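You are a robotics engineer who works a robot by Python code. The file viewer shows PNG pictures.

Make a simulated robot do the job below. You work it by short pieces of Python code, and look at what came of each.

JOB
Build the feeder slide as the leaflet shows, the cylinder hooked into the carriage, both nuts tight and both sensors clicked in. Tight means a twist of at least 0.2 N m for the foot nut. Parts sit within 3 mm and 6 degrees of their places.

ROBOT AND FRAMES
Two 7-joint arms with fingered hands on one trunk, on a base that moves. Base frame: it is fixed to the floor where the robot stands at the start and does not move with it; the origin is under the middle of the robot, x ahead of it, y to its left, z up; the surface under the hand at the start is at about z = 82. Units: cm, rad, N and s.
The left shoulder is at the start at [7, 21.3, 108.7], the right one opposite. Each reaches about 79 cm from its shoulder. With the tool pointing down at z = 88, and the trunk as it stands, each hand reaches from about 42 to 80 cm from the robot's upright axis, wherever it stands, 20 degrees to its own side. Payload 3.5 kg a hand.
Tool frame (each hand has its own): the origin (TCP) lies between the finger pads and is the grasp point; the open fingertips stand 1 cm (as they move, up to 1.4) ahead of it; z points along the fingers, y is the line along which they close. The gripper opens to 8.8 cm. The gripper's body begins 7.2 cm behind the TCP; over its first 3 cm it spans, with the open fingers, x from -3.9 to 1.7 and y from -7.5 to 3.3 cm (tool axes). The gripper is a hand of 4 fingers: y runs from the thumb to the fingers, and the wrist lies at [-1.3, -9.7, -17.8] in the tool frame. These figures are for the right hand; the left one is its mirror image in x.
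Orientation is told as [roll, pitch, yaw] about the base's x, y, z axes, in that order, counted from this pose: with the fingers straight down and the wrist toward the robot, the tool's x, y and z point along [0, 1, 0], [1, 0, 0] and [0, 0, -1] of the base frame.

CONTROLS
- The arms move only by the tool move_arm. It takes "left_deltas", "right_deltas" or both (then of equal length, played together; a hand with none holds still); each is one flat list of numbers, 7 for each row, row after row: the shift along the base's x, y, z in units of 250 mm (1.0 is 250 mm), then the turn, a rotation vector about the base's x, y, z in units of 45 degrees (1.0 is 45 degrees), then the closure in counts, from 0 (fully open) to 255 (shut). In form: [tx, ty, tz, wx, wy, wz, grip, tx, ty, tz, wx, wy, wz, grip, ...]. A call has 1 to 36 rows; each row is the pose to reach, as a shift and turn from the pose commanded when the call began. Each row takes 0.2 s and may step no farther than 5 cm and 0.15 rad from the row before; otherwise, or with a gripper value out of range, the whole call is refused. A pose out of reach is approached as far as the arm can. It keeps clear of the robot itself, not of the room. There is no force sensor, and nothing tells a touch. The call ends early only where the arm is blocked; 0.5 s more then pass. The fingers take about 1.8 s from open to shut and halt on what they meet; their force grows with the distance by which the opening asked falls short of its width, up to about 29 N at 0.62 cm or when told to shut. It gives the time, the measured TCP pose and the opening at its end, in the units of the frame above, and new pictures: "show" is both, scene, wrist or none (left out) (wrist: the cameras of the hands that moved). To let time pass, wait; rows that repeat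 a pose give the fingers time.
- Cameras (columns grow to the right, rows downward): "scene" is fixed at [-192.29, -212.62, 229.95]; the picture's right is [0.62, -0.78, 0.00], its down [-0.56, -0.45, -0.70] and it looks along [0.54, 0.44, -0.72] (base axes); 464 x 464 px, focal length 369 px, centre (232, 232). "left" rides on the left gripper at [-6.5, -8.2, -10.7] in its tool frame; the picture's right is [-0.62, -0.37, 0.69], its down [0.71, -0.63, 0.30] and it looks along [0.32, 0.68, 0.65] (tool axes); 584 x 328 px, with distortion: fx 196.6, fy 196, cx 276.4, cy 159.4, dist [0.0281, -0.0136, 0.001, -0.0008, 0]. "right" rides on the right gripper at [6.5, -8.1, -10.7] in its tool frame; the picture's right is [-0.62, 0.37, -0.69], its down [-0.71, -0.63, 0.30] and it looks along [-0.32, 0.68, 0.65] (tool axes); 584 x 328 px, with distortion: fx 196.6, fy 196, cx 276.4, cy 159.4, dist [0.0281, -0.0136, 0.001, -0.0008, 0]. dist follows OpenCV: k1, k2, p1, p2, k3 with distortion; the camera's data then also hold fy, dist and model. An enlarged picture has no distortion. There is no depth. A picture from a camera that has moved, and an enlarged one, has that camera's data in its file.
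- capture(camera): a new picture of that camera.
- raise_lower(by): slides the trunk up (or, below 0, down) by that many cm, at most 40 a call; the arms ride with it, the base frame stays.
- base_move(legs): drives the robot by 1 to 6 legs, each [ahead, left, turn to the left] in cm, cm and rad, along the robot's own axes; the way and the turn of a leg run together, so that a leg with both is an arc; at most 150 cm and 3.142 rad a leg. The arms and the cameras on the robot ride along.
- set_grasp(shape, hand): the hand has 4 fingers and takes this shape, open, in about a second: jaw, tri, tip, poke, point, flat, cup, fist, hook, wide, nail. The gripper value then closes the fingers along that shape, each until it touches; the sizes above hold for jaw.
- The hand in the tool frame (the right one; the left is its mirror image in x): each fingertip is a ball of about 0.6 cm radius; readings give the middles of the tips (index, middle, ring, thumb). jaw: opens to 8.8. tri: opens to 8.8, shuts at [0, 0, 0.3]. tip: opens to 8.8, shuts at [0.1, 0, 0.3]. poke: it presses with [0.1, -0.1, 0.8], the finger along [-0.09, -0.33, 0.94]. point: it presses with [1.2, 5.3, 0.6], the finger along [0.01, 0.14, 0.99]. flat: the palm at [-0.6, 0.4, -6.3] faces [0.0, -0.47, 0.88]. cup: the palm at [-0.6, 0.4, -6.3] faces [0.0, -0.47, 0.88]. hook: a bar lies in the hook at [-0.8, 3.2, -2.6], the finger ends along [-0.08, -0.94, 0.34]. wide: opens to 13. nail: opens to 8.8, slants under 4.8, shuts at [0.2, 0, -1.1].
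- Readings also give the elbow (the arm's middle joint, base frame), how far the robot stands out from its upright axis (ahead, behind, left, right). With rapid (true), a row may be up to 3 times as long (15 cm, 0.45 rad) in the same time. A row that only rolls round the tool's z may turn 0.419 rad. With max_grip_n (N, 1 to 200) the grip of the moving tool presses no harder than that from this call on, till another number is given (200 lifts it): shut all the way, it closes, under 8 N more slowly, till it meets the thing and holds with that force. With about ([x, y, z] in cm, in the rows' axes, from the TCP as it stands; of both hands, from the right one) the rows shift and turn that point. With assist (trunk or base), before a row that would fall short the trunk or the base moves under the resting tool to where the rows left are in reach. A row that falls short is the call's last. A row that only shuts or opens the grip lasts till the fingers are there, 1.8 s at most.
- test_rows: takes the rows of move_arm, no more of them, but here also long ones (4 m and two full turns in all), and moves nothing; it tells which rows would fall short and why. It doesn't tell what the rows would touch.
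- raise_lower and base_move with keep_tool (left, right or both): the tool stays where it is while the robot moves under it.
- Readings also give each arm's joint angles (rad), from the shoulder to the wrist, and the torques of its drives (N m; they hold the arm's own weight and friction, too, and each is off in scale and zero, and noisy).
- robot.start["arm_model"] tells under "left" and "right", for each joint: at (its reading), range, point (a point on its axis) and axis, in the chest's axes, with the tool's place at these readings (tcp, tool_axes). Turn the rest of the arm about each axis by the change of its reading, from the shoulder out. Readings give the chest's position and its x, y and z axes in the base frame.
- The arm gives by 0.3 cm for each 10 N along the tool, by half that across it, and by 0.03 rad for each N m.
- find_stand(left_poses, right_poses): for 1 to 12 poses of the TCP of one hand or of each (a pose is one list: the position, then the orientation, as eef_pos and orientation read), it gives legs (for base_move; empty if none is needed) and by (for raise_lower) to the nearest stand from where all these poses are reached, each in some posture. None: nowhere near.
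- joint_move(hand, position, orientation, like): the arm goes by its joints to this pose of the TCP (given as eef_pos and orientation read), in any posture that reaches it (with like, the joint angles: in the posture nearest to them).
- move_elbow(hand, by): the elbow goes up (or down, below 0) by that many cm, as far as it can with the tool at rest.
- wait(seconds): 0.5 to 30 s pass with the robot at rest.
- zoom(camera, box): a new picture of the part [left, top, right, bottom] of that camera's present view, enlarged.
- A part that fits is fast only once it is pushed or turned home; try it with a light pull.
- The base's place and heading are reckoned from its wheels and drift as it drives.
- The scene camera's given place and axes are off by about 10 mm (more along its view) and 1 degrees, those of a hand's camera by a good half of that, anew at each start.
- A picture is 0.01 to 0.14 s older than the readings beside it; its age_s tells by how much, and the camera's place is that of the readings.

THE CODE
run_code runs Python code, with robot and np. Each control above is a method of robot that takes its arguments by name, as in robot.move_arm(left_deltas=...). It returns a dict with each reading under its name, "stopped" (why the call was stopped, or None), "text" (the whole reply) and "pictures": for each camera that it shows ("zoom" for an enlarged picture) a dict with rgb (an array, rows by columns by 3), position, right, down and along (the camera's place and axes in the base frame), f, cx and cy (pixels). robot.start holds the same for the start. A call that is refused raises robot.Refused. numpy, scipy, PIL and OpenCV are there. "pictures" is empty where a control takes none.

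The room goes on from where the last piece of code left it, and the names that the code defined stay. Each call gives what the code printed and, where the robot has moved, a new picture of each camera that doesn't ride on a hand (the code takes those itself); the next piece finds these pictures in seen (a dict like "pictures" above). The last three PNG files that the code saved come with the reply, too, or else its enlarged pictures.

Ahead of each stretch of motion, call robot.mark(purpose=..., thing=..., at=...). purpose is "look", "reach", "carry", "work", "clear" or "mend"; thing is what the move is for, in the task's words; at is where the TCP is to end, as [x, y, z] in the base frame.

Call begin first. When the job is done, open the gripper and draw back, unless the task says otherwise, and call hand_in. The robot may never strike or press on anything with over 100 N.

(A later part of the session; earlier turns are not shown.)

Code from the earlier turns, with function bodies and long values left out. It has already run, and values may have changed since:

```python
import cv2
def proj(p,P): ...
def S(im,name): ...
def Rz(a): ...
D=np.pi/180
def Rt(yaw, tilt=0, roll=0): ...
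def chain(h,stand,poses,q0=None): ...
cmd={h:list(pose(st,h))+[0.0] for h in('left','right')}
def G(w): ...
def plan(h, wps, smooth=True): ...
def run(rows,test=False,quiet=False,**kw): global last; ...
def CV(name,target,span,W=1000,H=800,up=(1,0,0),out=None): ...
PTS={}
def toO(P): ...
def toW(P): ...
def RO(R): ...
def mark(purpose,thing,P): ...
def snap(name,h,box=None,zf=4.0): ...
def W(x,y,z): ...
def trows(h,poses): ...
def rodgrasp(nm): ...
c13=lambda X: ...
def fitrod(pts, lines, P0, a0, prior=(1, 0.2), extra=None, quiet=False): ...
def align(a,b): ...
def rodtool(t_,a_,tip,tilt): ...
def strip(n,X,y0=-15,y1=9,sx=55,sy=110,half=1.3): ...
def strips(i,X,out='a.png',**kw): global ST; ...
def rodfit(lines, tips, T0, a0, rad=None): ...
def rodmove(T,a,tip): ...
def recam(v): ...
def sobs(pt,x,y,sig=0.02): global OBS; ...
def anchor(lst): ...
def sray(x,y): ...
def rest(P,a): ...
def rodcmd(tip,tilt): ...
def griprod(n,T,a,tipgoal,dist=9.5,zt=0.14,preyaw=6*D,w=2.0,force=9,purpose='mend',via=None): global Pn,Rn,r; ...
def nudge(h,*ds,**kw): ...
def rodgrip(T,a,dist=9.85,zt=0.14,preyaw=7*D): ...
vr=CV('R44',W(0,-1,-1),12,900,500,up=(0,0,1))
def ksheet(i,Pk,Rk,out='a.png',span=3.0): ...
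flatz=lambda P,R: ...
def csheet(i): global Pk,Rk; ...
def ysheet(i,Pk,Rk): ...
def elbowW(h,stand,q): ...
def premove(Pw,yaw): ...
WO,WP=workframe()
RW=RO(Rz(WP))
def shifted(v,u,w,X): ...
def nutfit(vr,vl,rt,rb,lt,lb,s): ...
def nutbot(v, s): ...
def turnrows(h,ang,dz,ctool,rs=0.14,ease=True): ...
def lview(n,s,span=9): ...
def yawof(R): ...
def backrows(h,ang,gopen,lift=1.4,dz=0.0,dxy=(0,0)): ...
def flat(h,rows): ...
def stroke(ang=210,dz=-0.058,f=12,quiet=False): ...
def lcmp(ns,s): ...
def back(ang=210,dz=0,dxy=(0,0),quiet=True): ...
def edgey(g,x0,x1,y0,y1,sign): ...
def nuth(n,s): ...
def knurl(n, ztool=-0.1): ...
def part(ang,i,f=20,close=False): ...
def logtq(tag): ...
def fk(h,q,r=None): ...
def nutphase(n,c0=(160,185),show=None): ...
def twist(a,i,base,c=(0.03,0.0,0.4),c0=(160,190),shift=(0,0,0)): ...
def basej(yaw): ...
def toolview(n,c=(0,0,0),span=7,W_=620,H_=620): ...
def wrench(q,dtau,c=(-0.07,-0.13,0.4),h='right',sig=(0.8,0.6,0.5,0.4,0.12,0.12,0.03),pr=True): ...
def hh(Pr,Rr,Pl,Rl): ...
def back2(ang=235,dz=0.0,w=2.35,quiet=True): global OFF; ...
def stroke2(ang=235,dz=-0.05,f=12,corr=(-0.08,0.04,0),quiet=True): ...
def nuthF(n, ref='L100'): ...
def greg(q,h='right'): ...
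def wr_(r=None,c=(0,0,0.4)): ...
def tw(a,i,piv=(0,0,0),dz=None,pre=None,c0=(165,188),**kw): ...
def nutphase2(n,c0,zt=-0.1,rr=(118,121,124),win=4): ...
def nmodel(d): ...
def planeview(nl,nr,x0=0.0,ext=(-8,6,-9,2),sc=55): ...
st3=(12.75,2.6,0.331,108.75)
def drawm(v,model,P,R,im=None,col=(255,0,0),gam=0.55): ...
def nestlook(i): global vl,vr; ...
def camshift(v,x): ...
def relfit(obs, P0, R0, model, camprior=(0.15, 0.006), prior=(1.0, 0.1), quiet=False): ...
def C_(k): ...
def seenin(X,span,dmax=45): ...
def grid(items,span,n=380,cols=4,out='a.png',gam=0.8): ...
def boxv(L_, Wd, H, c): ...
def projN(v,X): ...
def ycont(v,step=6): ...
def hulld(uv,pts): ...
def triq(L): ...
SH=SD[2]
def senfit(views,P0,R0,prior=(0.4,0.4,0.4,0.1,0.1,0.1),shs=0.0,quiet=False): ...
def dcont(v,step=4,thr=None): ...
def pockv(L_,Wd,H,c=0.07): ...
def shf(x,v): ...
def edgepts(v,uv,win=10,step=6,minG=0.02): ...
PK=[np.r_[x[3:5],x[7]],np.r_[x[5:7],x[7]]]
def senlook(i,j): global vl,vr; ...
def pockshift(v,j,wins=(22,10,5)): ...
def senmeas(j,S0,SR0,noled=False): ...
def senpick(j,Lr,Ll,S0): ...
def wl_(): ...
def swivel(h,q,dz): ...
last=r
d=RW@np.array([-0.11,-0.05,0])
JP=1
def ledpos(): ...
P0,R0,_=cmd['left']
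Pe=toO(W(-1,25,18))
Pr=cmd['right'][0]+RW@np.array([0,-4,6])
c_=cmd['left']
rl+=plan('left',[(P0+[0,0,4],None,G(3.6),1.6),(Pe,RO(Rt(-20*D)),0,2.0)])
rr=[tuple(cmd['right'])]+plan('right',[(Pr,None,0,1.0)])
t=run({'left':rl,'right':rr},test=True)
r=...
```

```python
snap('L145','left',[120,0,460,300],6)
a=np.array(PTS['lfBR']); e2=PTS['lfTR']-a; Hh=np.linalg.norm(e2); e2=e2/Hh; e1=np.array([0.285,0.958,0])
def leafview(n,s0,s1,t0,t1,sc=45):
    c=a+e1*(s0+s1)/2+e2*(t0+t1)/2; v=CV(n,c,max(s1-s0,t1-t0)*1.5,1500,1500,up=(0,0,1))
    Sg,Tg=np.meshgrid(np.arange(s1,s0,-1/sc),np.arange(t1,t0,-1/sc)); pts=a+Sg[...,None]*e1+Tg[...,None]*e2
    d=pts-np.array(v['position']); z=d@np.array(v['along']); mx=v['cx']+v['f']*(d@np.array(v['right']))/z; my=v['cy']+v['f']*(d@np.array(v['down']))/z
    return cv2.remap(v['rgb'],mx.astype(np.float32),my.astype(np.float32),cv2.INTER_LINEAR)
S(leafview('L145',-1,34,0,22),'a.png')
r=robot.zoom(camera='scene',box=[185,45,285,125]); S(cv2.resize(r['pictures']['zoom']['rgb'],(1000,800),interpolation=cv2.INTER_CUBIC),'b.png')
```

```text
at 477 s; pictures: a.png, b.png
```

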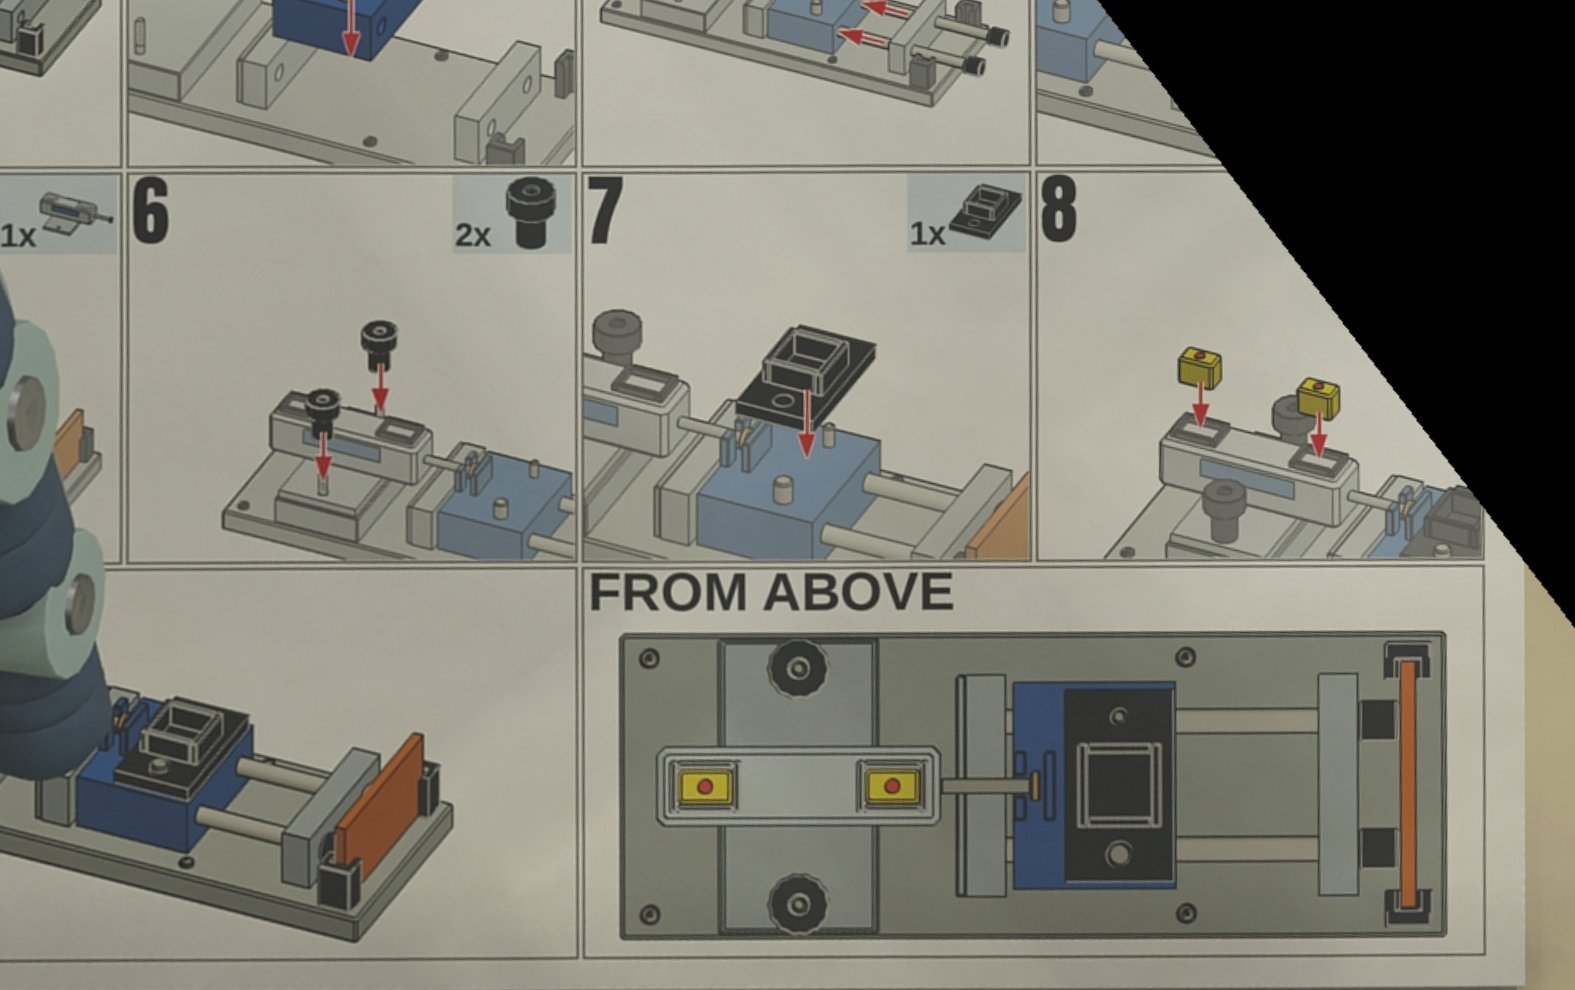

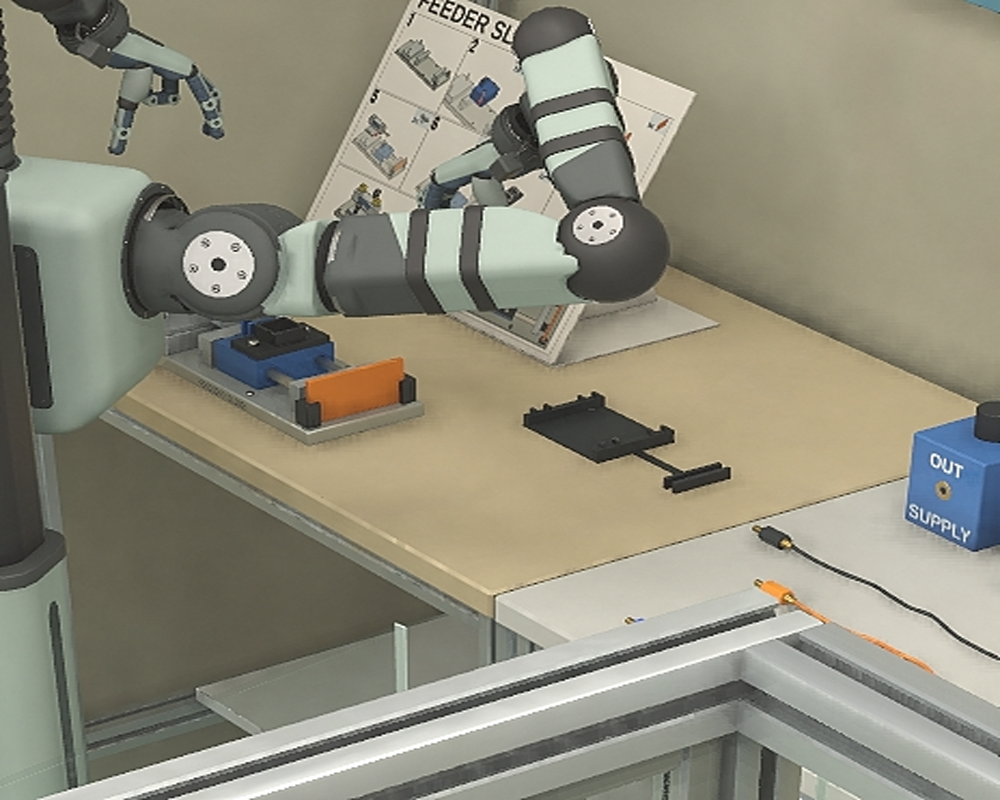

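Request:
hand_in()

```text
Handed in.
```

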